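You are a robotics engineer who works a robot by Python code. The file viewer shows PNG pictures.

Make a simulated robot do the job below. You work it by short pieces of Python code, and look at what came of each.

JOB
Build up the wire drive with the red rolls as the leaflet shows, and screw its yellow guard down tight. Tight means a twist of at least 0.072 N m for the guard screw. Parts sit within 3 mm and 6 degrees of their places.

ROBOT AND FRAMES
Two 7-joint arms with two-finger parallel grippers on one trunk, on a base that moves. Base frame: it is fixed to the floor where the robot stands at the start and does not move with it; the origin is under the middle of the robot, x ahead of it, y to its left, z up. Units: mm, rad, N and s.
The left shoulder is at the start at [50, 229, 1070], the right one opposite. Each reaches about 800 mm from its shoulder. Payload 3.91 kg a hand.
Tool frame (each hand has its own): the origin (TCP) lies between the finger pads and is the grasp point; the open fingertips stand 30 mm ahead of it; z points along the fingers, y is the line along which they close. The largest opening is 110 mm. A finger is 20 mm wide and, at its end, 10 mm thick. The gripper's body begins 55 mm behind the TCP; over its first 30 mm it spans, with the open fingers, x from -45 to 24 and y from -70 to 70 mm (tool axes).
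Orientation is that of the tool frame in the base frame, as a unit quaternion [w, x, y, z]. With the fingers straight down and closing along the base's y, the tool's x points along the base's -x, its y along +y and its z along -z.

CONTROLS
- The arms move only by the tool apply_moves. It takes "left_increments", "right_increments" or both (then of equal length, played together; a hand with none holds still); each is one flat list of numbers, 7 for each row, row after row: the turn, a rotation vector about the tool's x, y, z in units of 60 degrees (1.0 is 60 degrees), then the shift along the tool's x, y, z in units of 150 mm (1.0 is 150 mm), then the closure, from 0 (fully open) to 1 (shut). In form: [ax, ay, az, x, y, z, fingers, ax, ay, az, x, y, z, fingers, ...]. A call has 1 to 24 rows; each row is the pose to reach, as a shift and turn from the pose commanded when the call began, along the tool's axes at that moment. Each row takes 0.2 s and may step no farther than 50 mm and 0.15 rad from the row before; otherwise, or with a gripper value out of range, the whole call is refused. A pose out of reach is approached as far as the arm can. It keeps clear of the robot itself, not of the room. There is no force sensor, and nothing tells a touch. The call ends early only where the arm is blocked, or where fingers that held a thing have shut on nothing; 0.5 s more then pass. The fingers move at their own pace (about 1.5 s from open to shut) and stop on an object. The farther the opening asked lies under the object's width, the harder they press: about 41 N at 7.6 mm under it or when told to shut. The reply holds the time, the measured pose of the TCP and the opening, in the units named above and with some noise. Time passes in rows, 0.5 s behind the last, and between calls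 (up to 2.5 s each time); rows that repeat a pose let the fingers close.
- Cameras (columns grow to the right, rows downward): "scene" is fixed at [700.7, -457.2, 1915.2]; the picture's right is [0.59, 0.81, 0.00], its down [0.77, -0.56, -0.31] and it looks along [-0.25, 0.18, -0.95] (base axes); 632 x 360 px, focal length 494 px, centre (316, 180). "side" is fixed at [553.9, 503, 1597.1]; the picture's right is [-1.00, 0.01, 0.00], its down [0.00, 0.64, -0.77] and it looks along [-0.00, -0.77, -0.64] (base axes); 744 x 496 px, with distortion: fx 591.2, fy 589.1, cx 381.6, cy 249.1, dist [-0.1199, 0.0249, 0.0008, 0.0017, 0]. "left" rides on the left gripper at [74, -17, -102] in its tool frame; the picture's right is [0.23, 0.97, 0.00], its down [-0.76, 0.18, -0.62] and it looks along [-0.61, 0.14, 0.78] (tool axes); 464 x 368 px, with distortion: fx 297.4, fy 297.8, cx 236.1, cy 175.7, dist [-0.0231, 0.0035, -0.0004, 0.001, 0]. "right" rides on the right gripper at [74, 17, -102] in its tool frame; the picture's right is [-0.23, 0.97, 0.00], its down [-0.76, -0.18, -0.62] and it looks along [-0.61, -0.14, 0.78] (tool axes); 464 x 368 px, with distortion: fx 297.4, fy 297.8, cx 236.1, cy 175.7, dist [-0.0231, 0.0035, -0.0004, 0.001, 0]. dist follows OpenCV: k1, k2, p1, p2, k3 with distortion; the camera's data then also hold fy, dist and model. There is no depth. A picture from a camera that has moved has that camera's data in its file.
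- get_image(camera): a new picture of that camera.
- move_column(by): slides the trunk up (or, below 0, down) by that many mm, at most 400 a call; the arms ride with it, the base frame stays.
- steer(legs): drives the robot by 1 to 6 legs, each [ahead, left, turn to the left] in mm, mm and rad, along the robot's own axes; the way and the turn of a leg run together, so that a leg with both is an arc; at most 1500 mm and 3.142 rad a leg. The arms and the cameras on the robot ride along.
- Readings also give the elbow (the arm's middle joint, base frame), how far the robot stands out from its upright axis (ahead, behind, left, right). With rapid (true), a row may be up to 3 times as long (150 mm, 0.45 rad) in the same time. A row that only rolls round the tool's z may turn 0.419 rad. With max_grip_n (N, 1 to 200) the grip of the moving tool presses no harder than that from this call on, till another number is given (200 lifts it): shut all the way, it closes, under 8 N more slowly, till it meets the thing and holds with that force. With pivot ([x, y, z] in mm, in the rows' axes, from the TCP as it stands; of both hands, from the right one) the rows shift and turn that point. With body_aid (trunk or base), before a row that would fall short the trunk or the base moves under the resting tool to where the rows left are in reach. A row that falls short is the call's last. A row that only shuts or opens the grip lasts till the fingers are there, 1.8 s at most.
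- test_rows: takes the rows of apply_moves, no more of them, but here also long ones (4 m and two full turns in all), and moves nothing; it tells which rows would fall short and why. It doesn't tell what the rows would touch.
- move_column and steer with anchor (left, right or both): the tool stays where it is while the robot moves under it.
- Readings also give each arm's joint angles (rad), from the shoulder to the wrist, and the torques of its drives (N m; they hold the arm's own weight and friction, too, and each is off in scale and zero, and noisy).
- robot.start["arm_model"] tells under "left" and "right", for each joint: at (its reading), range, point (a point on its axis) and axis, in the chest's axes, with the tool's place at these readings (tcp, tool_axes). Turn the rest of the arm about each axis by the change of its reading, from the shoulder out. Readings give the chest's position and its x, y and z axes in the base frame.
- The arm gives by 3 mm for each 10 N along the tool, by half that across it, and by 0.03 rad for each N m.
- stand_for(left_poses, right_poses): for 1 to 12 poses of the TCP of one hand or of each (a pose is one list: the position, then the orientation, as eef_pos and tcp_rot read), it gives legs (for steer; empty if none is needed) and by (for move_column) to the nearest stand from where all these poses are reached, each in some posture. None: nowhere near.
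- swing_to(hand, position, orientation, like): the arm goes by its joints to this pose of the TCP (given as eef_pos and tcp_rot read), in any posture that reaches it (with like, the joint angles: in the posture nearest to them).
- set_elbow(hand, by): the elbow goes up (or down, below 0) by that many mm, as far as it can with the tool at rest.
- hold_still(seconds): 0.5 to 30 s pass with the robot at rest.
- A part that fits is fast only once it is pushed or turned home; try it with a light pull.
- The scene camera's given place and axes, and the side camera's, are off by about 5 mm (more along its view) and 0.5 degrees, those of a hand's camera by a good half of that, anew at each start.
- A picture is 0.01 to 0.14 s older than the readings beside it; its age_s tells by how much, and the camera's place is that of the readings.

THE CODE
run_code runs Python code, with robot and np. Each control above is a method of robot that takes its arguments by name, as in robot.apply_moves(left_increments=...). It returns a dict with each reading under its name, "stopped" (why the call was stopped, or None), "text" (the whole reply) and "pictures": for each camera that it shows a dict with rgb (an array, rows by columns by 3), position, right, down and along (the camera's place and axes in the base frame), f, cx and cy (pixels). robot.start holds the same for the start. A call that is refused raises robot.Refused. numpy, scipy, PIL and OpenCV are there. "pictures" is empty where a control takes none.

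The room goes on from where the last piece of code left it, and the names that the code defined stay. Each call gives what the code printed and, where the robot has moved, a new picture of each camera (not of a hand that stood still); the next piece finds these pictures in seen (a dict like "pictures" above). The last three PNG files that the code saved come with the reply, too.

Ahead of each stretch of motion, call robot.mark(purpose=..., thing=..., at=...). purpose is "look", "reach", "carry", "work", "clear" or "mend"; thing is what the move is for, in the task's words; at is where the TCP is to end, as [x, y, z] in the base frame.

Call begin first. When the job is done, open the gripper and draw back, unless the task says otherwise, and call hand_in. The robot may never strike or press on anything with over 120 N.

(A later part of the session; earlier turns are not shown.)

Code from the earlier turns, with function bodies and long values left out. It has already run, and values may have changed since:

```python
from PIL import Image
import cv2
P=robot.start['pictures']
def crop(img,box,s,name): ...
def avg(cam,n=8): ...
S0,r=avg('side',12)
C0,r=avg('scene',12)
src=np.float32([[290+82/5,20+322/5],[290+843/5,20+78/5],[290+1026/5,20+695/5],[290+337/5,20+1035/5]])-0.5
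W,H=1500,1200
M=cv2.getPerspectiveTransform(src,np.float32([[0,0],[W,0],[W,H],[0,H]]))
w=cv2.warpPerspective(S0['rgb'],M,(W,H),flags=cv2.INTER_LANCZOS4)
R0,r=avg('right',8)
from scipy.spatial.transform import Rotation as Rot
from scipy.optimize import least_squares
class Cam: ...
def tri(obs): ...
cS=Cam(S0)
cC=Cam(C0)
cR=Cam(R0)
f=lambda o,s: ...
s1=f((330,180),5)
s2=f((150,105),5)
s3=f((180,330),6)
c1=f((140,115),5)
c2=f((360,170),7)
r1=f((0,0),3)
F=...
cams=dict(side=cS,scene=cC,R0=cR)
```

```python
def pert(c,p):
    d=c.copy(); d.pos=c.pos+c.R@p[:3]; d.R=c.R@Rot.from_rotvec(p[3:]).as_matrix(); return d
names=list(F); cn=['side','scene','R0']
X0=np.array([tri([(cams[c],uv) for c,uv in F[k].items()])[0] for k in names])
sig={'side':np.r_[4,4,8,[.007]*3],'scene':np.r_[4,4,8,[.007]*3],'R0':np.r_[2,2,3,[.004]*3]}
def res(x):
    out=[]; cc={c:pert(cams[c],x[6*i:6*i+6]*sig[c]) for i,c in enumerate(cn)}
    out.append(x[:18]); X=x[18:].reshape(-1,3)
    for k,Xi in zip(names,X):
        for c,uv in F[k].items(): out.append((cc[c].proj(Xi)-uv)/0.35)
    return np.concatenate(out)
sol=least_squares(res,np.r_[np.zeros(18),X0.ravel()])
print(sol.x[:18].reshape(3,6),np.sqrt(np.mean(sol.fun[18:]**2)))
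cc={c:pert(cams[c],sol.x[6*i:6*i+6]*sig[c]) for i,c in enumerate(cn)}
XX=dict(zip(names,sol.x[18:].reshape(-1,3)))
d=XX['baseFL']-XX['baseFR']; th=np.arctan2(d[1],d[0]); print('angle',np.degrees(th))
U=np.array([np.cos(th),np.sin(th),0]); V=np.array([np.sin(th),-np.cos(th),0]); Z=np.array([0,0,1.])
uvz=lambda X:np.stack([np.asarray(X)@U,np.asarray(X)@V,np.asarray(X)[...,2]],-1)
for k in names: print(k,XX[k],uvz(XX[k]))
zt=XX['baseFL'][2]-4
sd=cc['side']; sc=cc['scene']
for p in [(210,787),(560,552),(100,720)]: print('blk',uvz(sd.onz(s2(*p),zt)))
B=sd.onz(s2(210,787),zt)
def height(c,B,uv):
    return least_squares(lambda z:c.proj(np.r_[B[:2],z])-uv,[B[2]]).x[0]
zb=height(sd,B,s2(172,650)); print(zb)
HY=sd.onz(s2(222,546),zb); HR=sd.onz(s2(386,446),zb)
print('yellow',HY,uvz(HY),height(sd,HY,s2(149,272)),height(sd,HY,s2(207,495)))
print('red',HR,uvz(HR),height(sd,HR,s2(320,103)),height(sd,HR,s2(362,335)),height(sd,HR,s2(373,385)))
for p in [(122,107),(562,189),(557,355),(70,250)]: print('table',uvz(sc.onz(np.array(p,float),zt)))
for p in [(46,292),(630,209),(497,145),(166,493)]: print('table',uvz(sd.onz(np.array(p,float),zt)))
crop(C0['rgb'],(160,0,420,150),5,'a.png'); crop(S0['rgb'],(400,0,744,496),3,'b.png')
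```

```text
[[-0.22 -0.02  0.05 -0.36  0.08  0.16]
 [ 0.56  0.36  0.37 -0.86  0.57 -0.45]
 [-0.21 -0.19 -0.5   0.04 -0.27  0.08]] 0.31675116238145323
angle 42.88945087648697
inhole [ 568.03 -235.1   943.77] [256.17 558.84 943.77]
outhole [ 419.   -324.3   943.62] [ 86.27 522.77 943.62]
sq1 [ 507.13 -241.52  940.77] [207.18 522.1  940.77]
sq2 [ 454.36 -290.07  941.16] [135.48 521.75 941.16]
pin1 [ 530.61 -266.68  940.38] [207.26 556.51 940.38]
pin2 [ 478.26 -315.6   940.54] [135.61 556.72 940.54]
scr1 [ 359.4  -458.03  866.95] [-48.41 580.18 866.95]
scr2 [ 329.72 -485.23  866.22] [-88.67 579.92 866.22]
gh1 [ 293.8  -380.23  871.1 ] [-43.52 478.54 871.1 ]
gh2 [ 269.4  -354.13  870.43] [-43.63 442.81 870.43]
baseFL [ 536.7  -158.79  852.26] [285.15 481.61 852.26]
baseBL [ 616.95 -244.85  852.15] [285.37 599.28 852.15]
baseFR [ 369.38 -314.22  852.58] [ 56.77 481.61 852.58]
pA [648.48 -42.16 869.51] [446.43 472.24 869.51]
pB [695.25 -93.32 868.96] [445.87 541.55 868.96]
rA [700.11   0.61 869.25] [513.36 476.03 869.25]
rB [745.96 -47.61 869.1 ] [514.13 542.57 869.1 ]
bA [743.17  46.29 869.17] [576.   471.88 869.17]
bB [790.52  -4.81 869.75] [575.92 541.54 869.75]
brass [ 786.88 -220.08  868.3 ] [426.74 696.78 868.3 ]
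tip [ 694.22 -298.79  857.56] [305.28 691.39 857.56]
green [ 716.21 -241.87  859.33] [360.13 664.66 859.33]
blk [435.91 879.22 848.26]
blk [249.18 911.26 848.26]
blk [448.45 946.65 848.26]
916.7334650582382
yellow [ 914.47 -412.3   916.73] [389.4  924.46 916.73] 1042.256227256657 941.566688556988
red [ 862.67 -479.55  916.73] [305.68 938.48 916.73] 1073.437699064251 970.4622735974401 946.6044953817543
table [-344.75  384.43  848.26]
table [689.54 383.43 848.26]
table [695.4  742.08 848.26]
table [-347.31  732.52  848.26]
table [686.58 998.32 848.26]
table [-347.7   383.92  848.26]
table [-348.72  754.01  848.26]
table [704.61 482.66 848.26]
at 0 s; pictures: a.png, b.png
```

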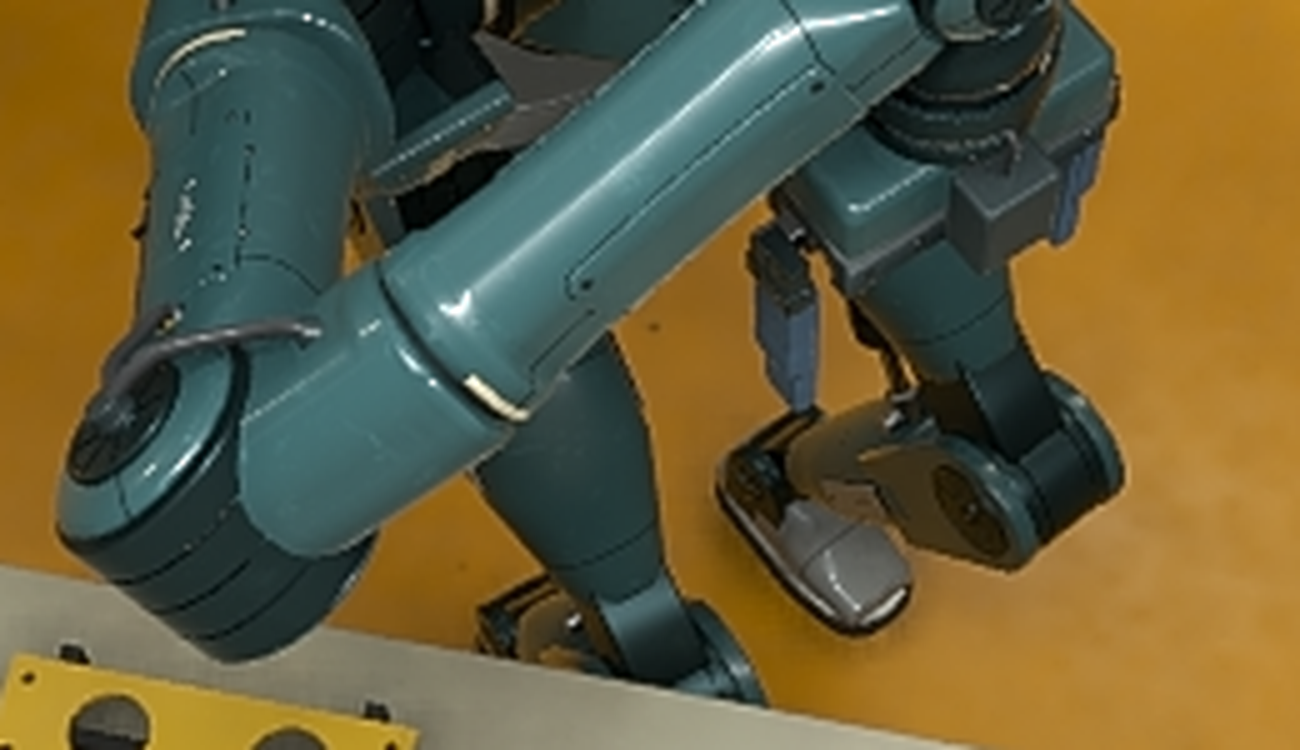

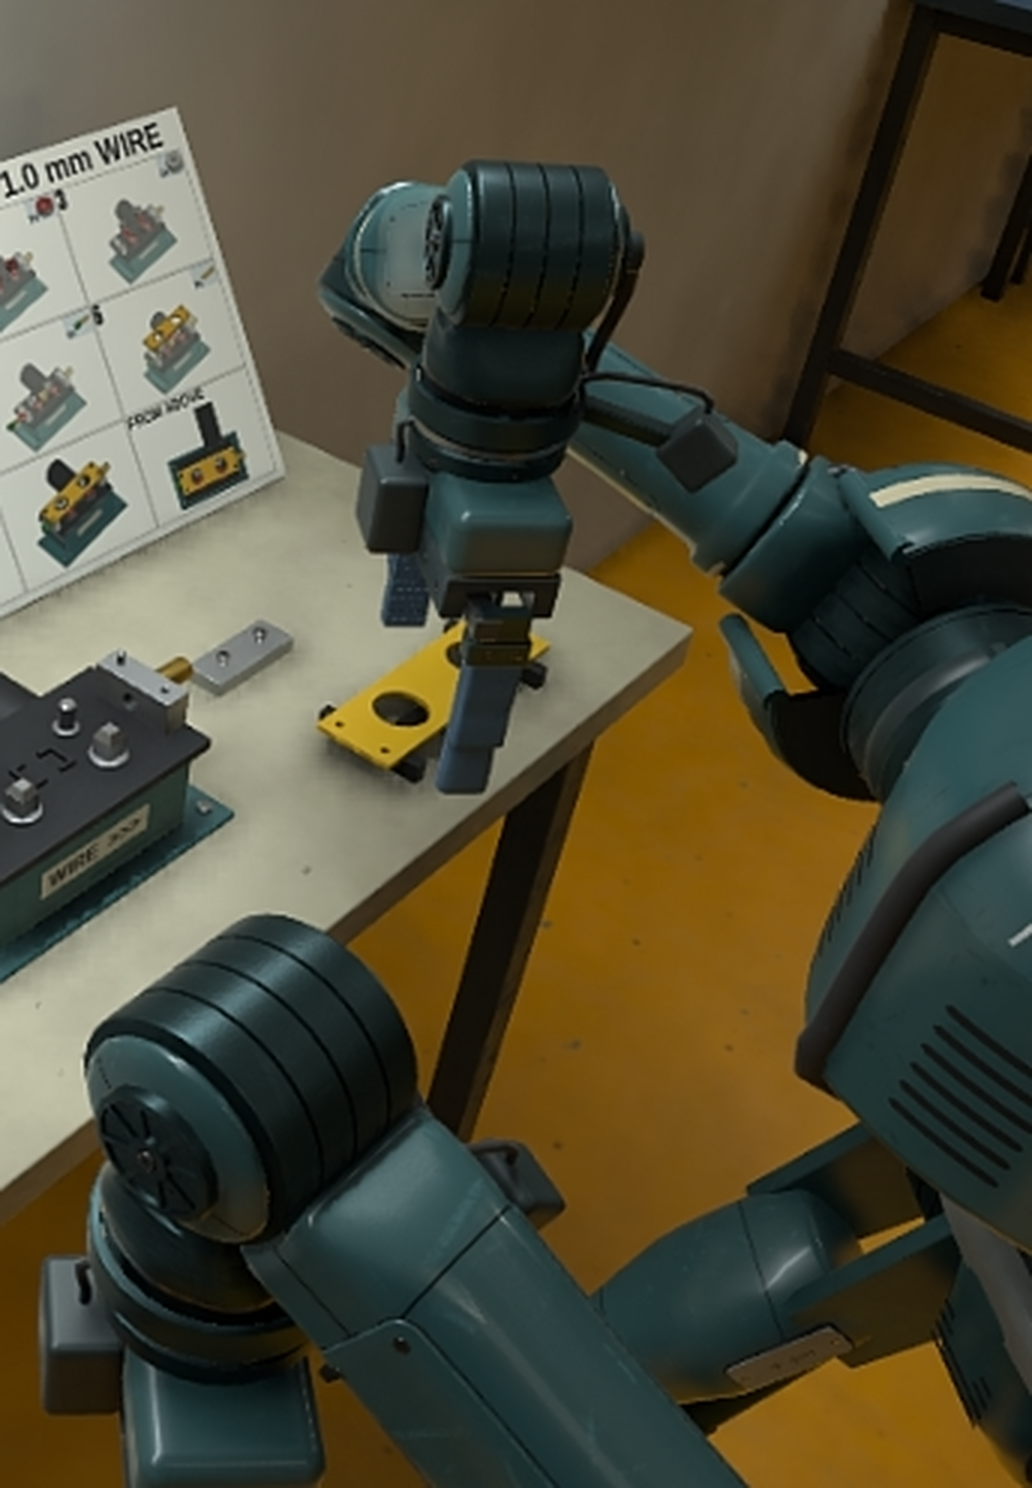

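```python
# bench frame: a (ahead), l (left), z
RB=np.stack([V,U,Z],1)   # bench -> base
toB=lambda X:np.asarray(X,float)@RB
toW=lambda X:np.asarray(X,float)@RB.T
RD=np.diag([-1.,1,-1])
def ori(yaw=0,pitch=0,roll=0):
    "tool axes in bench frame; yaw about z (deg), pitch>0 tips the fingers ahead, roll>0 tips them left"
    return Rot.from_euler('z',yaw,degrees=True).as_matrix()@Rot.from_euler('y',-pitch,degrees=True).as_matrix()@Rot.from_euler('x',roll,degrees=True).as_matrix()@RD
def q_of(Rb):
    q=Rot.from_matrix(RB@Rb).as_quat(); return [q[3],q[0],q[1],q[2]]
def R_of(q): return RB.T@Rot.from_quat([q[1],q[2],q[3],q[0]]).as_matrix()
def pose(p,R): return [float(x) for x in list(toW(p))+list(q_of(R))]
head=np.arctan2(V[1],V[0]); print(head)
r=robot.stand_for(left_poses=[pose([938,306,1040],ori()),pose([938,306,1120],ori())]); print(r['text'])
r=robot.stand_for(right_poses=[pose([938,306,1040],ori()),pose([938,306,1120],ori())]); print(r['text'])
r=robot.stand_for(left_poses=[pose(p,ori(90)) for p in [[476,513,890],[542,514,890],[522,135,960],[556,135,1010]]]+[pose([697,427,885],ori(90))],right_poses=[pose([460,-128,890],ori(90)),pose([540,171,970],ori(90))]); print(r['text'])
AM=robot.start['arm_model']
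def fk(h,q):
    m=AM[h]; R=np.eye(3); t=np.zeros(3); pts=[]
    for i in range(7):
        a=np.array(m['axis'][i]); a=a/np.linalg.norm(a); p=np.array(m['point'][i]); pts.append(R@p+t)
        Ri=Rot.from_rotvec(a*(q[i]-m['at'][i])).as_matrix()
        t=R@(p-Ri@p)+t; R=R@Ri
    return R@np.array(m['tcp'])+t, R@np.array(m['tool_axes']).T, pts
m=AM['left']; pp=np.array(m['point']); print(np.linalg.norm(pp[3]-pp[1]),np.linalg.norm(pp[5]-pp[3]))
for e in [0.035,0.2,0.4,0.6,0.8]:
    q=list(m['at']); q[3]=e; p,R,pts=fk('left',q); print(e,np.linalg.norm(pts[5]-pts[1]))
```

```text
-0.8222341946278312
legs: None
by: None
legs: [[300.0, 75.0, 0.0], [0.0, 0.0, 0.524]]
by: 200.0
legs: [[225.0, 0.0, 0.0], [0.0, 0.0, -1.047]]
by: 0.0
310.6354937865279 300.7203684488299
0.035 610.6505190325665
0.2 610.9931514939559
0.4 605.8397178970154
0.6 594.6345895635311
0.8 577.4898204744669
at 0 s; pictures: scene, side
```

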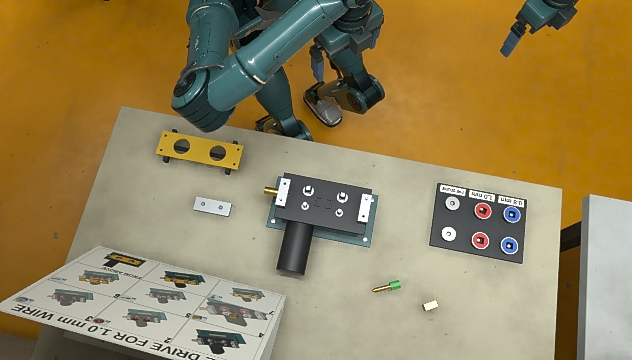

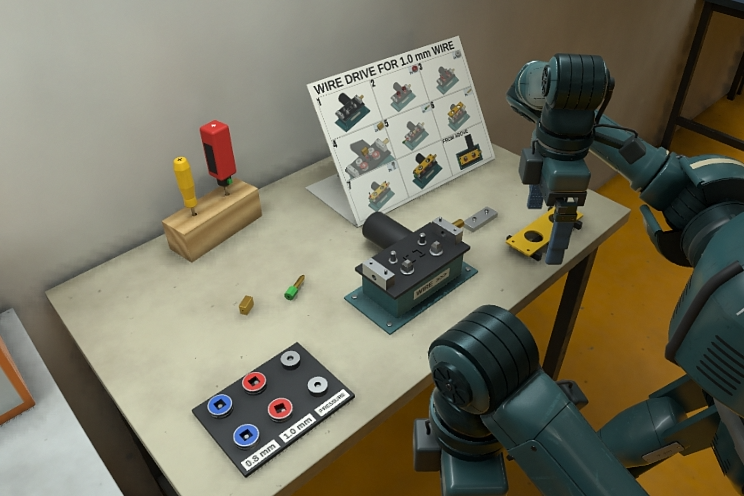

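```python
def ik(h,p,R,stand,q0=None):
    "stand=(a,l,yaw_deg,chest z) in bench frame; returns q, pos err"
    Rc=Rot.from_euler('z',stand[2],degrees=True).as_matrix()
    pc=Rc.T@(np.array(p,float)-[stand[0],stand[1],stand[3]]); Rt=Rc.T@R
    rg=np.array(AM[h]['range']); mid=rg.mean(1); half=(rg[:,1]-rg[:,0])/2
    best=None
    for j7 in ([-2,0,2] if q0 is None else [q0[6]]):
        s=np.array([1.2,0.6,-1.0,1.4,-1.0,1.5,j7]) if q0 is None else np.clip(q0,rg[:,0]+1e-3,rg[:,1]-1e-3)
        def f(q):
            a,b,_=fk(h,q); return np.r_[a-pc,200*Rot.from_matrix(b.T@Rt).as_rotvec(),2*((q-mid)/half)**4]
        so=least_squares(f,s,bounds=(rg[:,0],rg[:,1]),max_nfev=60)
        if best is None or so.cost<best.cost: best=so
    el=Rc@fk(h,best.x)[2][3]+[stand[0],stand[1],stand[3]]
    return best.x,round(float(np.linalg.norm(best.fun[:6])),1),el
for cz in [1070,1200]:
    st=(130,200,0,cz); print(st)
    for h,p,y in [('left',[476,513,888],0),('left',[522,135,955],0),('left',[522,207,1010],0),('left',[697,427,882],116),('left',[540,171,1000],90),('left',[540,320,960],90),('right',[460,-128,890],-90),('right',[540,171,1000],-90),('right',[460,-128,890],90),('right',[540,171,1000],90)]:
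        print(h,p,y,*ik(h,p,ori(y),st))
```

```text
(130, 200, 0, 1070)
left [476, 513, 888] 0 [ 1.67  1.36 -1.65  2.22 -1.54  1.57 -2.28] 0.0 [ 265.43  727.57 1077.11]
left [522, 135, 955] 0 [ 1.95  0.06 -1.75  1.58 -1.19  1.42 -1.68] 0.0 [ 469.87  428.85 1181.66]
left [522, 207, 1010] 0 [ 2.11  0.28 -1.77  1.72 -1.07  1.47 -1.78] 0.0 [ 442.93  496.32 1221.09]
left [697, 427, 882] 116 [ 1.69  0.6  -1.78  1.26 -1.43  1.47 -0.48] 0.0 [ 444.84  588.84 1098.34]
left [540, 171, 1000] 90 [ 2.07  0.16 -1.78  1.58 -1.08  1.46 -0.23] 0.0 [ 453.82  458.21 1213.75]
left [540, 320, 960] 90 [ 1.99  0.63 -1.81  1.91 -1.25  1.47 -0.34] 0.0 [ 421.19  595.36 1173.18]
right [460, -128, 890] -90 [ 1.61  1.44 -1.57  2.26 -1.54  1.59 -0.75] 0.0 [ 240.78 -333.65 1072.27]
right [540, 171, 1000] -90 [ 2.08  0.34 -1.8   1.72 -1.1   1.47 -0.27] 0.0 [ 443.02 -112.7  1212.57]
right [460, -128, 890] 90 [ 1.61  1.44 -1.58  2.26 -1.54  1.59  2.39] 0.0 [ 240.83 -333.64 1072.4 ]
right [540, 171, 1000] 90 [ 2.31  0.25 -2.08  1.72 -0.86  1.26  2.73] 0.0 [ 410.81  -88.67 1269.19]
(130, 200, 0, 1200)
left [476, 513, 888] 0 [ 1.17  1.29 -1.56  2.13 -1.87  1.32 -2.27] 0.0 [ 275.58  721.77 1159.43]
left [522, 135, 955] 0 [ 1.59  0.06 -1.77  1.6  -1.55  1.37 -1.61] 0.0 [ 490.61  428.28 1203.46]
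left [522, 207, 1010] 0 [ 1.77  0.29 -1.79  1.81 -1.42  1.37 -1.66] 0.0 [ 477.46  499.11 1255.63]
left [697, 427, 882] 116 [ 1.37  0.56 -1.66  1.16 -1.65  1.33 -0.51] 0.0 [ 447.14  577.68 1145.02]
left [540, 171, 1000] 90 [ 1.73  0.17 -1.78  1.65 -1.43  1.38 -0.12] 0.0 [ 485.67  461.78 1244.54]
left [540, 320, 960] 90 [ 1.61  0.64 -1.77  1.93 -1.61  1.39 -0.28] 0.0 [ 440.32  598.42 1204.94]
right [460, -128, 890] -90 [ 1.03  1.37 -1.42  2.17 -1.88  1.32 -0.74] 0.0 [ 251.21 -328.81 1160.57]
right [540, 171, 1000] -90 [ 1.74  0.35 -1.79  1.79 -1.45  1.38 -0.16] 0.0 [ 474.47 -117.26 1244.83]
right [460, -128, 890] 90 [ 0.9   1.36 -1.28  2.17 -1.89  1.35  2.39] 0.0 [ 248.2  -328.44 1153.12]
right [540, 171, 1000] 90 [ 2.03  0.23 -2.13  1.79 -1.18  1.08  2.9 ] 0.0 [ 458.57  -84.59 1325.79]
at 0 s; pictures: none, as the robot has not moved
```

```python
tgt=toW([110,190,0])[:2]
Rh=np.array([[np.cos(head/2),-np.sin(head/2)],[np.sin(head/2),np.cos(head/2)]])
leg=Rh.T@tgt/(np.sin(head/2)/(head/2))
robot.mark(purpose='reach',thing='red roll',at=toW([590,426,1078]).tolist())
last=robot.steer(legs=[[float(leg[0]),float(leg[1]),float(head)]])
print(last['text'])
def show(r=None):
    r=r or last
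    for h in ('left','right'):
        R=R_of(r[h+'_tcp_rot']); print(h,toB(r[h+'_eef_pos']),'yaw,pitch,roll',Rot.from_matrix(R@RD).as_euler('ZYX',degrees=True)*[1,-1,1],'w',r[h+'_width'],'q',np.array(r[h+'_joint angles']),'tq',np.array(r[h+'_joint torques']))
    print('chest',toB(r['chest position']),'stopped',r['stopped'],'t',r['clock'])
show()
```

```text
clock: 2.6
left_eef_pos: [716.7, -133.9, 1078.0]
left_tcp_rot: [0.0, 0.393, 0.92, -0.001]
left_width: 110.2
left_joint angles: [1.833, 0.731, -1.314, 1.496, -1.391, 2.011, -2.309]
left_joint torques: [13.47, -0.99, 7.01, -0.89, 0.02, -0.19, -0.01]
left_elbow: [713.9, 135.6, 1137.9]
right_eef_pos: [357.0, -272.3, 1129.1]
right_tcp_rot: [0.0, 0.393, 0.919, 0.001]
right_width: 110.0
right_joint angles: [1.974, 0.583, -1.178, 1.88, -1.011, 2.011, -1.646]
right_joint torques: [10.12, -0.7, 5.1, -2.41, 0.02, -0.08, -0.04]
right_elbow: [139.4, -425.0, 1181.7]
trunk travel left (down, up): [-290.0, 213.0]
robot x, y, heading: [213.9, 51.8, -0.806]
stands out: [529.0, 295.0, 491.0, 451.0]
chest position: [215.3, 50.5, 1069.9]
chest axes: [[0.6902, -0.7237, 0.0003], [0.7237, 0.6902, 0.0001], [-0.0003, 0.0001, 1.0]]
left [ 585.88  433.97 1078.  ] yaw,pitch,roll [ 0.85  0.04 -0.11] w 110.2 q [ 1.83  0.73 -1.31  1.5  -1.39  2.01 -2.31] tq [13.47 -0.99  7.01 -0.89  0.02 -0.19 -0.01]
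right [ 442.47   76.24 1129.1 ] yaw,pitch,roll [ 0.8  -0.05  0.11] w 110.0 q [ 1.97  0.58 -1.18  1.88 -1.01  2.01 -1.65] tq [10.12 -0.7   5.1  -2.41  0.02 -0.08 -0.04]
chest [ 109.53  192.11 1069.9 ] stopped None t 2.6
at 3 s; pictures: scene, right, left, side
```

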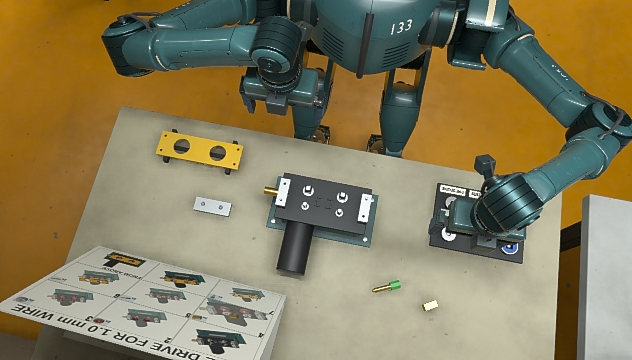

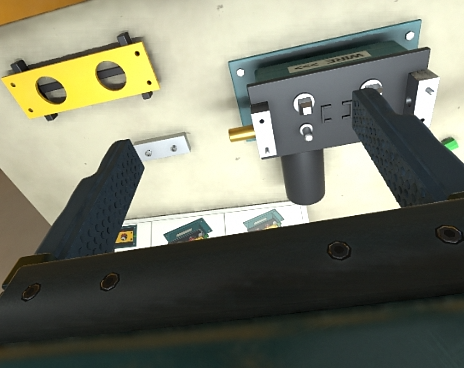

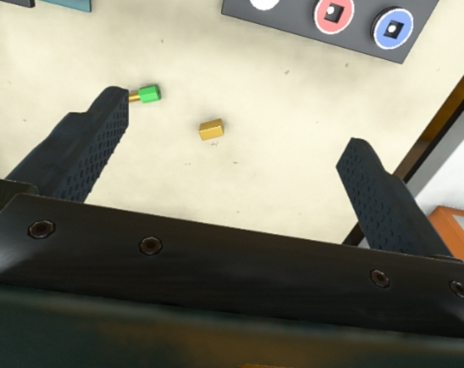

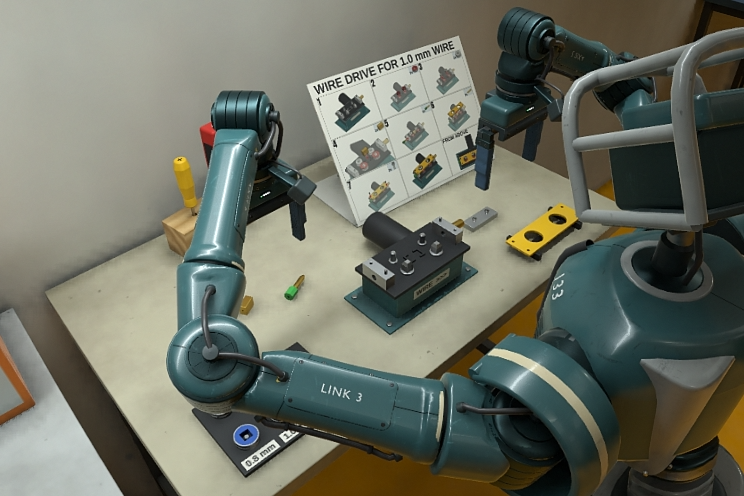

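```python
for i in range(4):
    r=robot.get_image(camera='left'); p=r['pictures']['left']; print(p['position'],p['right']*1000,p['along']*1000,p['age_s'])
print(r.keys())
print(seen['left']['position'],last['pictures'].keys())
SN={}
def snap(name,cam,n=6):
    ps=[robot.get_image(camera=cam)['pictures'][cam] for i in range(n)]
    q=dict(ps[0])
    for k in ('position','right','down','along'): q[k]=toB(np.mean([p[k] for p in ps],0))
    q['rgb']=np.clip(np.mean([p['rgb'] for p in ps],0)+.5,0,255).astype(np.uint8)
    c=Cam(q); c.kind=cam; SN[name]=c
    if cam in('left','right'): c.tcp=toB(last[cam+'_eef_pos']); c.Rt=R_of(last[cam+'_tcp_rot']); c.w=last[cam+'_width']
    return c
c=snap('R1','right'); print(c.Rt.T@(c.pos-c.tcp),Rot.from_matrix(c.Rt.T@c.R).as_rotvec()*1000)
c=snap('L1','left'); print(c.Rt.T@(c.pos-c.tcp),Rot.from_matrix(c.Rt.T@c.R).as_rotvec()*1000)
for h in ('right','left'):
    c=Cam(P[h]); Rt=RB@R_of(robot.start[h+'_tcp_rot']); print(Rt.T@(c.pos-robot.start[h+'_eef_pos']),Rot.from_matrix(Rt.T@c.R).as_rotvec()*1000)
crop(SN['R1'].rgb,(220,10,460,170),6,'a.png'); crop(SN['R1'].rgb,(0,20,200,180),6,'b.png'); crop(SN['L1'].rgb,(110,0,430,150),5,'c.png')
```

```text
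[ 651.7  -92.9 1181.6] [546.1 837.7  -0.3] [ 522.  -340.5 -782.1] 0.122
[ 651.7  -92.9 1181.6] [546.1 837.7  -0.3] [ 522.  -340.5 -782.1] 0.122
[ 651.7  -92.9 1181.6] [546.1 837.7  -0.3] [ 522.  -340.5 -782.1] 0.122
[ 651.7  -92.9 1181.6] [546.1 837.7  -0.3] [ 522.  -340.5 -782.1] 0.122
dict_keys(['stopped', 'text', 'taken', 'pictures'])
[ 651.7  -92.9 1181.6] dict_keys([])
[  74.84   18.92 -102.81] [-479.18 -604.56 1725.85]
[  74.48  -18.81 -103.62] [-568.29 -448.47 1287.59]
[  73.27   17.35 -101.6 ] [-477.04 -604.32 1726.7 ]
[  73.3  -16.3 -102.1] [-566.13 -449.19 1286.51]
at 3 s; pictures: a.png, b.png, c.png
```

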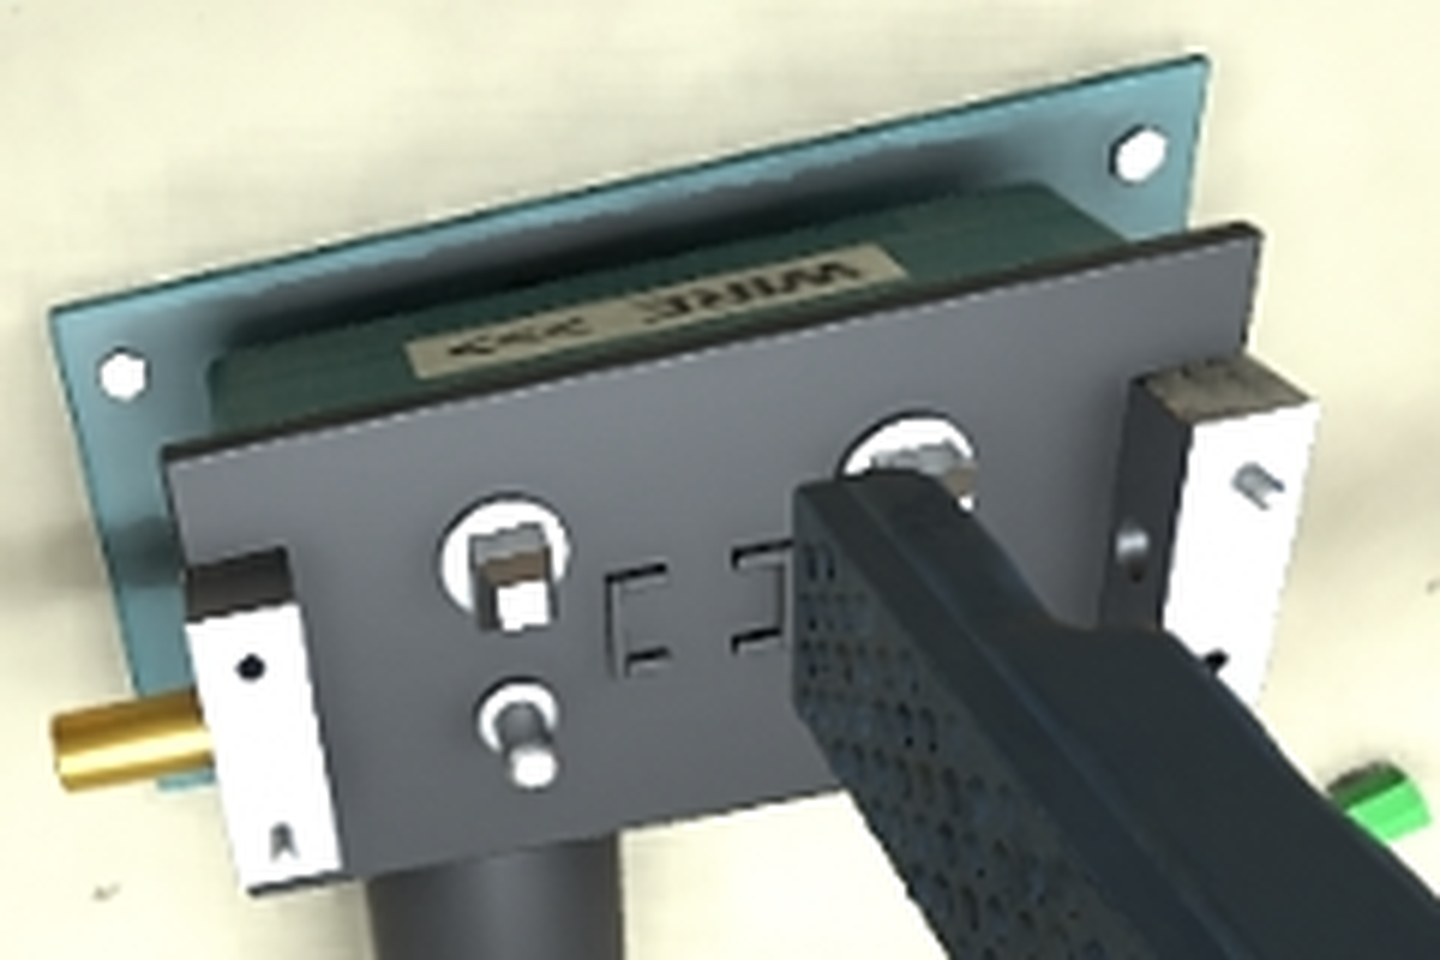

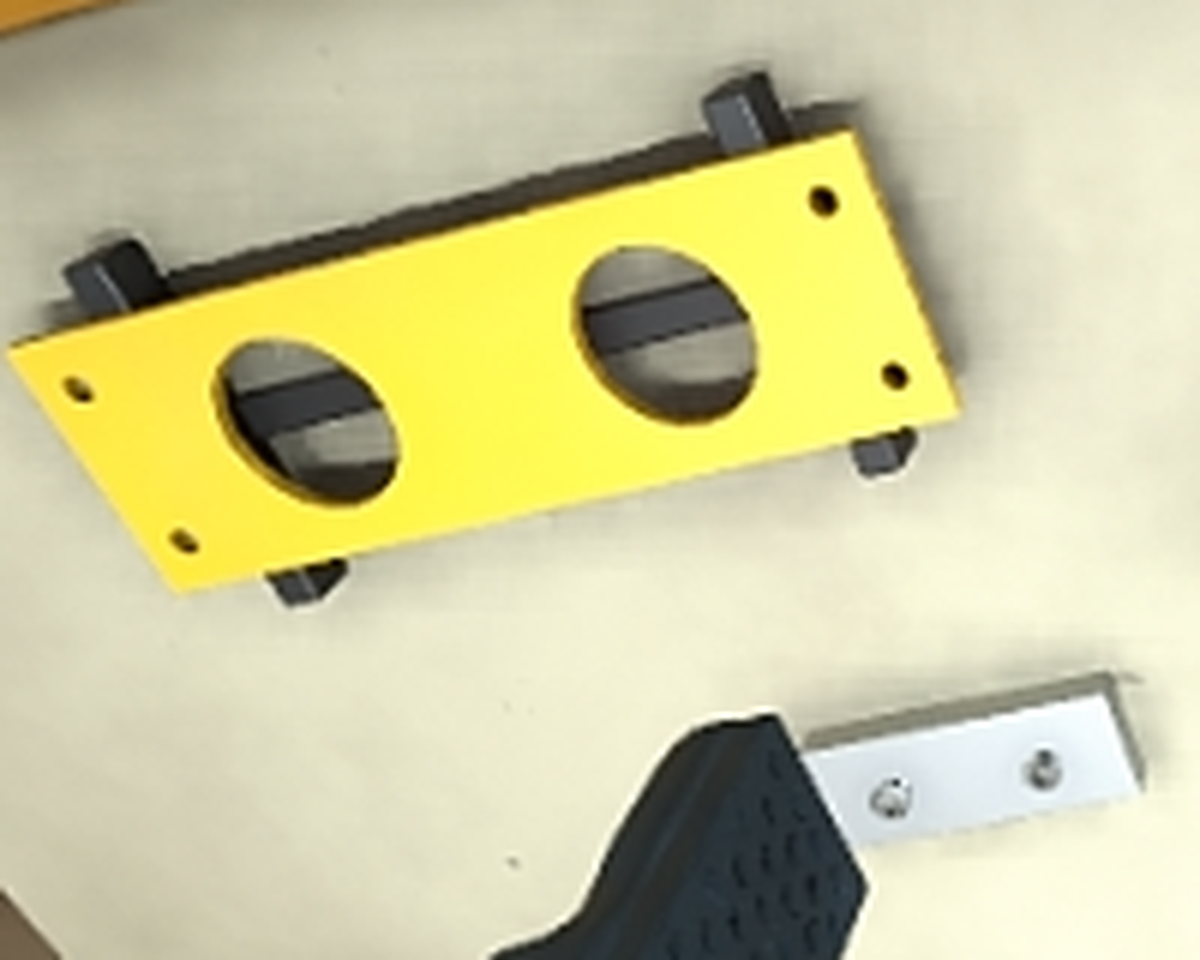

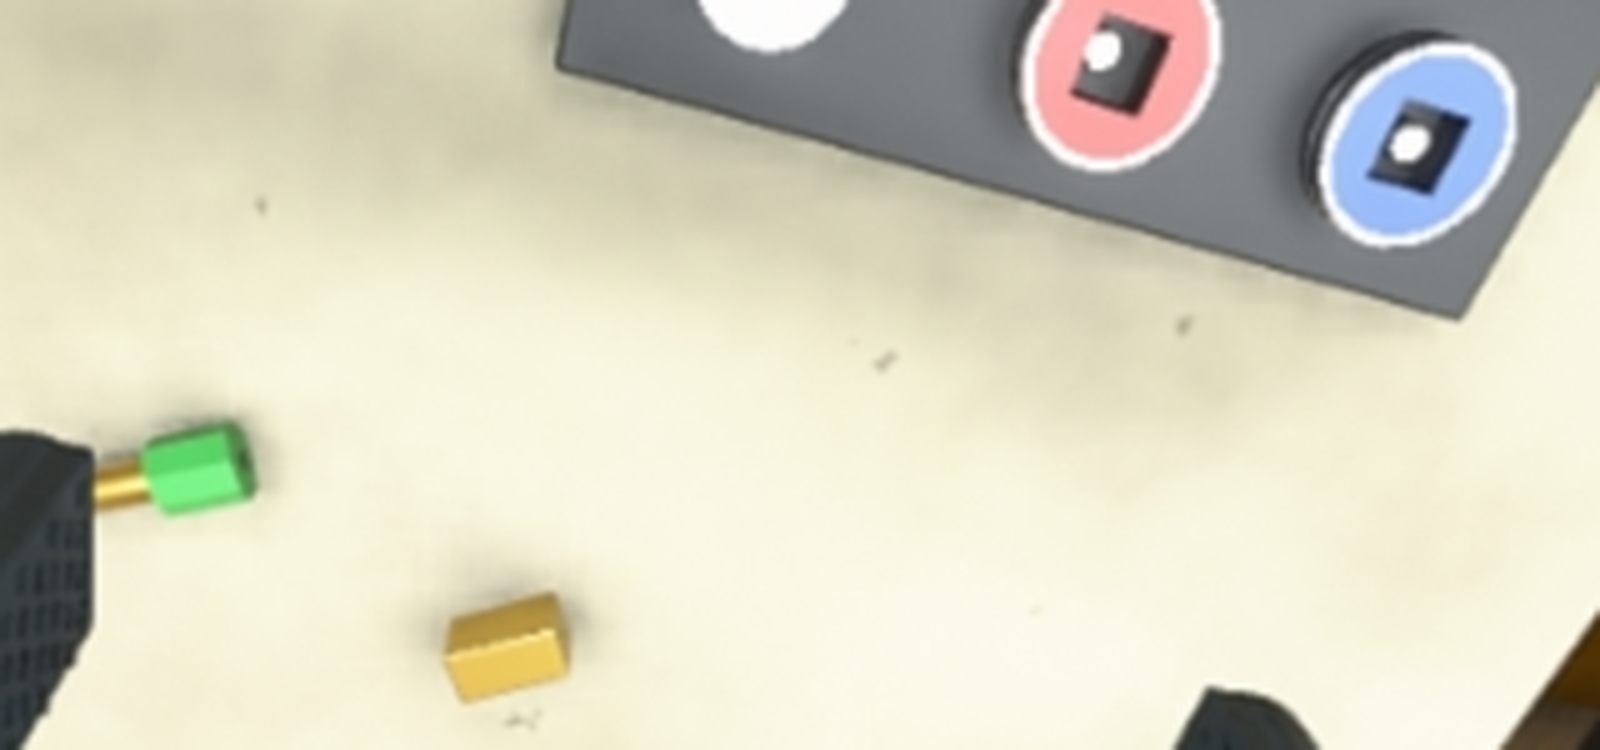

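```python
from PIL import ImageDraw
def toBcam(c,kind):
    d=c.copy(); d.pos=toB(c.pos); d.R=RB.T@c.R; d.kind=kind; return d
SN['side0']=toBcam(cS,'side'); SN['scene0']=toBcam(cC,'scene'); SN['R0']=toBcam(cR,'right')
CAL={'side':sol.x[:6]*sig['side'],'scene':sol.x[6:12]*sig['scene'],'right':sol.x[12:18]*sig['R0'],'left':np.zeros(6)}
def C(n): return pert(SN[n],CAL[SN[n].kind])
def sample(c,X,interp=cv2.INTER_CUBIC):
    uv=(c.proj(X)-0.5).astype(np.float32); return cv2.remap(c.rgb,uv[...,0],uv[...,1],interp)
def rect(n,cen,half=25,px=500,grid=5,polys=(),gamma=1.0):
    "top view: up=ahead, left=left"
    c=C(n); t=(np.arange(px)+.5)/px*2*half-half
    X=np.stack(np.broadcast_arrays(cen[0]-t[:,None],cen[1]-t[None,:],cen[2]),-1)
    a=sample(c,X); a=(255*(a/255.)**gamma).astype(np.uint8)
    im=Image.fromarray(a); d=ImageDraw.Draw(im,'RGBA'); s=px/2/half
    for g in np.arange(np.ceil((cen[0]-half)/grid)*grid,cen[0]+half,grid):
        y=(cen[0]-g+half)*s; d.line([0,y,px,y],fill=(0,255,255,70)); d.text((2,y),'%g'%g,fill=(255,0,255,255))
    for g in np.arange(np.ceil((cen[1]-half)/grid)*grid,cen[1]+half,grid):
        x=(cen[1]-g+half)*s; d.line([x,0,x,px],fill=(0,255,255,70)); d.text((x+2,2),'%g'%g,fill=(255,0,255,255))
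    for pl in polys:
        Q=c.onz(c.proj(np.array(pl,float)),cen[2]); d.line([((cen[1]-q[1]+half)*s,(cen[0]-q[0]+half)*s) for q in Q],fill=(0,255,0,220))
    d.text((px-60,px-14),n,fill=(255,0,0,255))
    return im
def zoom(n,box,s,polys=(),gamma=1.0):
    c=C(n); a=(255*(c.rgb/255.)**gamma).astype(np.uint8); im=Image.fromarray(a).crop(box); im=im.resize((int(im.width*s),int(im.height*s)),Image.BICUBIC); d=ImageDraw.Draw(im,'RGBA')
    for pl in polys:
        uv=(c.proj(np.array(pl,float))-box[:2])*s
        if uv.ndim==1: d.ellipse([uv[0]-2,uv[1]-2,uv[0]+2,uv[1]+2],fill=(255,0,255,255))
        else: d.line([tuple(x) for x in uv],fill=(0,255,0,200))
    return im
def tile(ims,name,cols=3):
    w=max(i.width for i in ims); h=max(i.height for i in ims); cols=min(cols,len(ims)); o=Image.new('RGB',(w*cols,h*(-(-len(ims)//cols))))
    for k,i in enumerate(ims): o.paste(i,(w*(k%cols),h*(k//cols)))
    o.save(name)
def circ(c,r,n=48):
    t=np.linspace(0,2*np.pi,n+1); return np.array(c,float)+np.stack([r*np.cos(t),r*np.sin(t),0*t],1)
def Rz(d): return Rot.from_euler('z',d,degrees=True).as_matrix()
def box(c,ha,hl,yaw=0): return np.array(c,float)+np.array([[ha,hl,0],[ha,-hl,0],[-ha,-hl,0],[-ha,hl,0],[ha,hl,0]])@Rz(yaw).T
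XB={k:toB(v) for k,v in XX.items()}
tile([rect('side0',XB['rA'],px=400),rect('scene0',XB['rA'],px=400),rect('R1',XB['sq2'],px=400),rect('side0',XB['rB'],px=400),rect('scene0',XB['rB'],px=400),rect('L1',XB['rB'],px=400)],'a.png')

MOUNT={'left':[],'right':[]}
for h in MOUNT:
    c=Cam(P[h]); Rt=RB@R_of(robot.start[h+'_tcp_rot']); MOUNT[h].append(np.r_[Rt.T@(c.pos-robot.start[h+'_eef_pos']),Rot.from_matrix(Rt.T@c.R).as_rotvec()])
def tcp_of(c):
    m=np.median(MOUNT[c.kind],0); Rt=c.R@Rot.from_rotvec(m[3:]).as_matrix().T; return c.pos-Rt@m[:3],Rt
def now(h):
    p=robot.get_image(camera=h)['pictures'][h]; return tcp_of(toBcam(Cam(p),h))
ypr=lambda R:Rot.from_matrix(R@RD).as_euler('ZYX',degrees=True)*[1,-1,1]
CMD={h:list(now(h))+[110.] for h in MOUNT}
for h in CMD: print(CMD[h][0],ypr(CMD[h][1]))
```

```text
[ 584.8   431.64 1079.61] [0.81 0.08 0.02]
[ 441.05   77.94 1130.42] [0.86 0.05 0.15]
at 3 s; pictures: a.png
```

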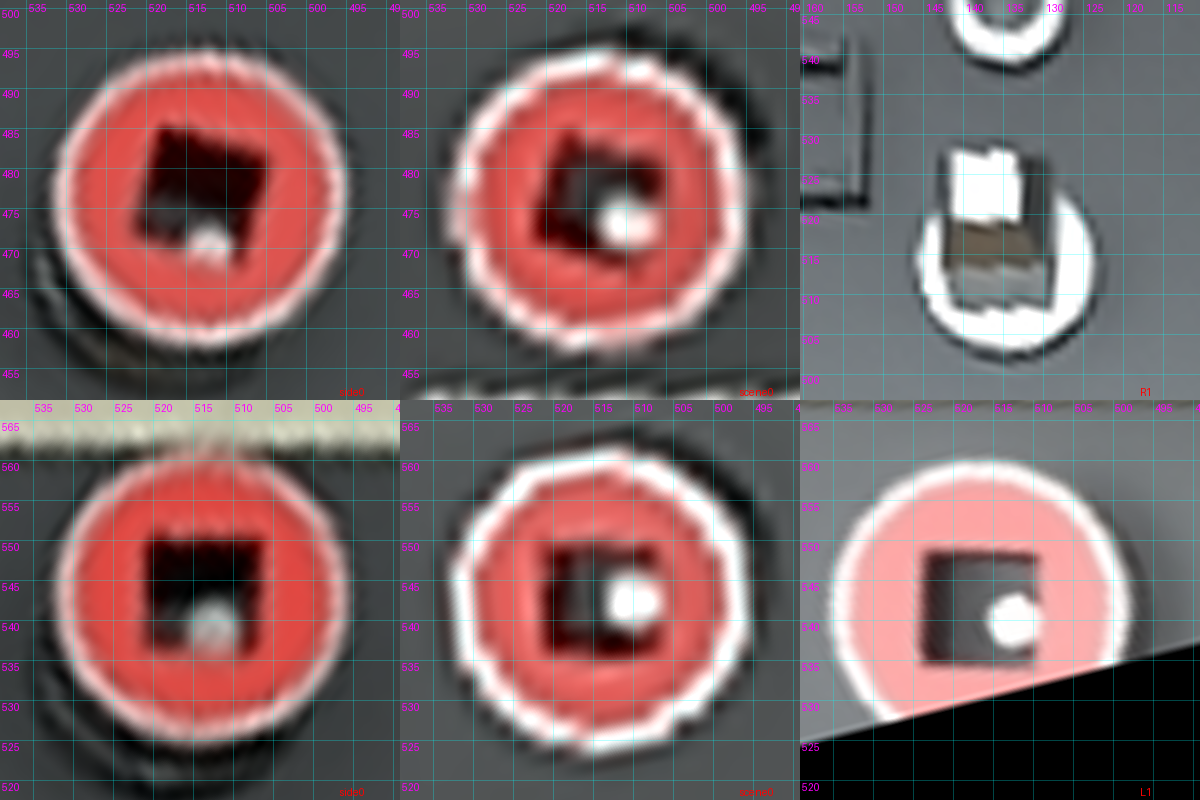

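```python
from scipy.spatial.transform import Slerp
from scipy.ndimage import gaussian_filter1d
def dense(h,wps,blend):
    pts=[CMD[h]]+[list(w) for w in wps]
    for i in range(1,len(pts)):
        pts[i][0]=np.array(pts[i][0],float)
        if pts[i][1] is None: pts[i][1]=pts[i-1][1]
        if pts[i][2] is None: pts[i][2]=pts[i-1][2]
    L=[0]
    for a,b in zip(pts,pts[1:]): L.append(L[-1]+max(np.linalg.norm(b[0]-a[0]),330*Rot.from_matrix(a[1].T@b[1]).magnitude(),0.05))
    L=np.array(L); s=np.linspace(0,L[-1],600)
    Pp=np.stack([np.interp(s,L,[p[0][k] for p in pts]) for k in range(3)],1)
    Ww=np.interp(s,L,[p[2] for p in pts]); Rr=Slerp(L,Rot.from_matrix([p[1] for p in pts]))(np.clip(s,0,L[-1]))
    P2=Pp.copy()
    for i in range(1,len(pts)-1):
        b=min(blend,(L[i]-L[i-1])/2,(L[i+1]-L[i])/2)
        if b<=0: continue
        m=np.abs(s-L[i])<=b; t=((s[m]-L[i]+b)/(2*b))[:,None]
        A=np.array([np.interp(L[i]-b,s,Pp[:,k]) for k in range(3)]); B=np.array([np.interp(L[i]+b,s,Pp[:,k]) for k in range(3)])
        P2[m]=(1-t)**2*A+2*t*(1-t)*pts[i][0]+t*t*B
    return s,P2,Rr,Ww,pts[-1]
LOG=[]
def go(left=None,right=None,step=42,blend=40,n=None,test=False,**kw):
    global last
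    D={h:dense(h,w,blend) for h,w in (('left',left),('right',right)) if w}
    Lm=max(d[0][-1] for d in D.values())
    if n is None: n=1 if Lm<=step*0.5 else int(np.ceil(Lm/step+1))
    wt=np.ones(n)
    if n>2: wt[0]=wt[-1]=0.5
    fr=np.cumsum(wt)/wt.sum(); args={}
    for h,(s,Pp,Rr,Ww,end) in D.items():
        p0,R0_,_=CMD[h]; rows=[]; sl=Slerp(s,Rr)
        for x in np.clip(fr*s[-1],0,s[-1]):
            p=np.array([np.interp(x,s,Pp[:,k]) for k in range(3)]); R=sl(x).as_matrix(); w=np.interp(x,s,Ww)
            rows+=list(Rot.from_matrix(R0_.T@R).as_rotvec()/np.radians(60))+list(R0_.T@(p-p0)/150)+[float(np.clip(1-w/110,0,1))]
        args[h+'_increments']=[float(x) for x in rows]
    if test: print(robot.test_rows(**args)['text']); return
    last=robot.apply_moves(**args,**kw)
    for h in D: CMD[h]=[D[h][4][0].copy(),D[h][4][1].copy(),D[h][4][2]]
    report(D)
def report(hs):
    if last['stopped']: print('STOPPED',last['stopped']); print(last['text'])
    for h in hs:
        c=toBcam(Cam(robot.get_image(camera=h)['pictures'][h]),h); p=toB(last[h+'_eef_pos']); Rt=R_of(last[h+'_tcp_rot'])
        MOUNT[h].append(np.r_[Rt.T@(c.pos-p),Rot.from_matrix(Rt.T@c.R).as_rotvec()]); pc,Rc=tcp_of(c)
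        LOG.append((h,CMD[h][0].copy(),pc,p,last))
        print(h,'cmd',CMD[h][0],'read',p,'cam',pc,'ypr',ypr(Rc),'w',last[h+'_width'],'t',last['clock'])
        print('   q',np.array(last[h+'_joint angles']),'tq',np.array(last[h+'_joint torques']))
def mark(purpose,thing,p): robot.mark(purpose=purpose,thing=thing,at=[float(x) for x in toW(p)])
lw=[([476,513.5,940],ori(-14.5),50)]; rw=[([460,-148,985],ori(-90),76)]
go(lw,rw,test=True)
mark('reach','red roll',lw[0][0])
go(lw,rw)
print(last['pictures'].keys())
snap('L2','left'); snap('R2','right')
tile([rect('L2',XB[k],px=400) for k in ('rA','rB','pA','pB','bA','bB')],'a.png')
zoom('L2',(0,0,464,270),3).save('b.png'); zoom('R2',(0,0,464,270),3).save('c.png')
```

```text
every row is in reach
left cmd [476.  513.5 940. ] read [477.86 515.75 939.2 ] cam [476.92 514.4  939.31] ypr [-14.25  -0.07  -0.08] w 49.8 t 5.9
   q [ 1.78  1.29 -1.61  2.09 -1.44  1.69 -2.59] tq [ 8.81 -1.41  7.05 -1.33  0.1  -0.06 -0.08]
right cmd [ 460. -148.  985.] read [ 460.92 -147.81  985.4 ] cam [ 460.63 -148.43  985.27] ypr [-90.22   0.2   -0.04] w 77.1 t 5.9
   q [ 2.01  1.38 -1.68  2.11 -1.33  1.8  -0.8 ] tq [ 6.55 -3.11  6.34 -1.36  0.15 -0.19 -0.05]
dict_keys([])
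at 6 s; pictures: scene, right, left, side, a.png, b.png, c.png
```

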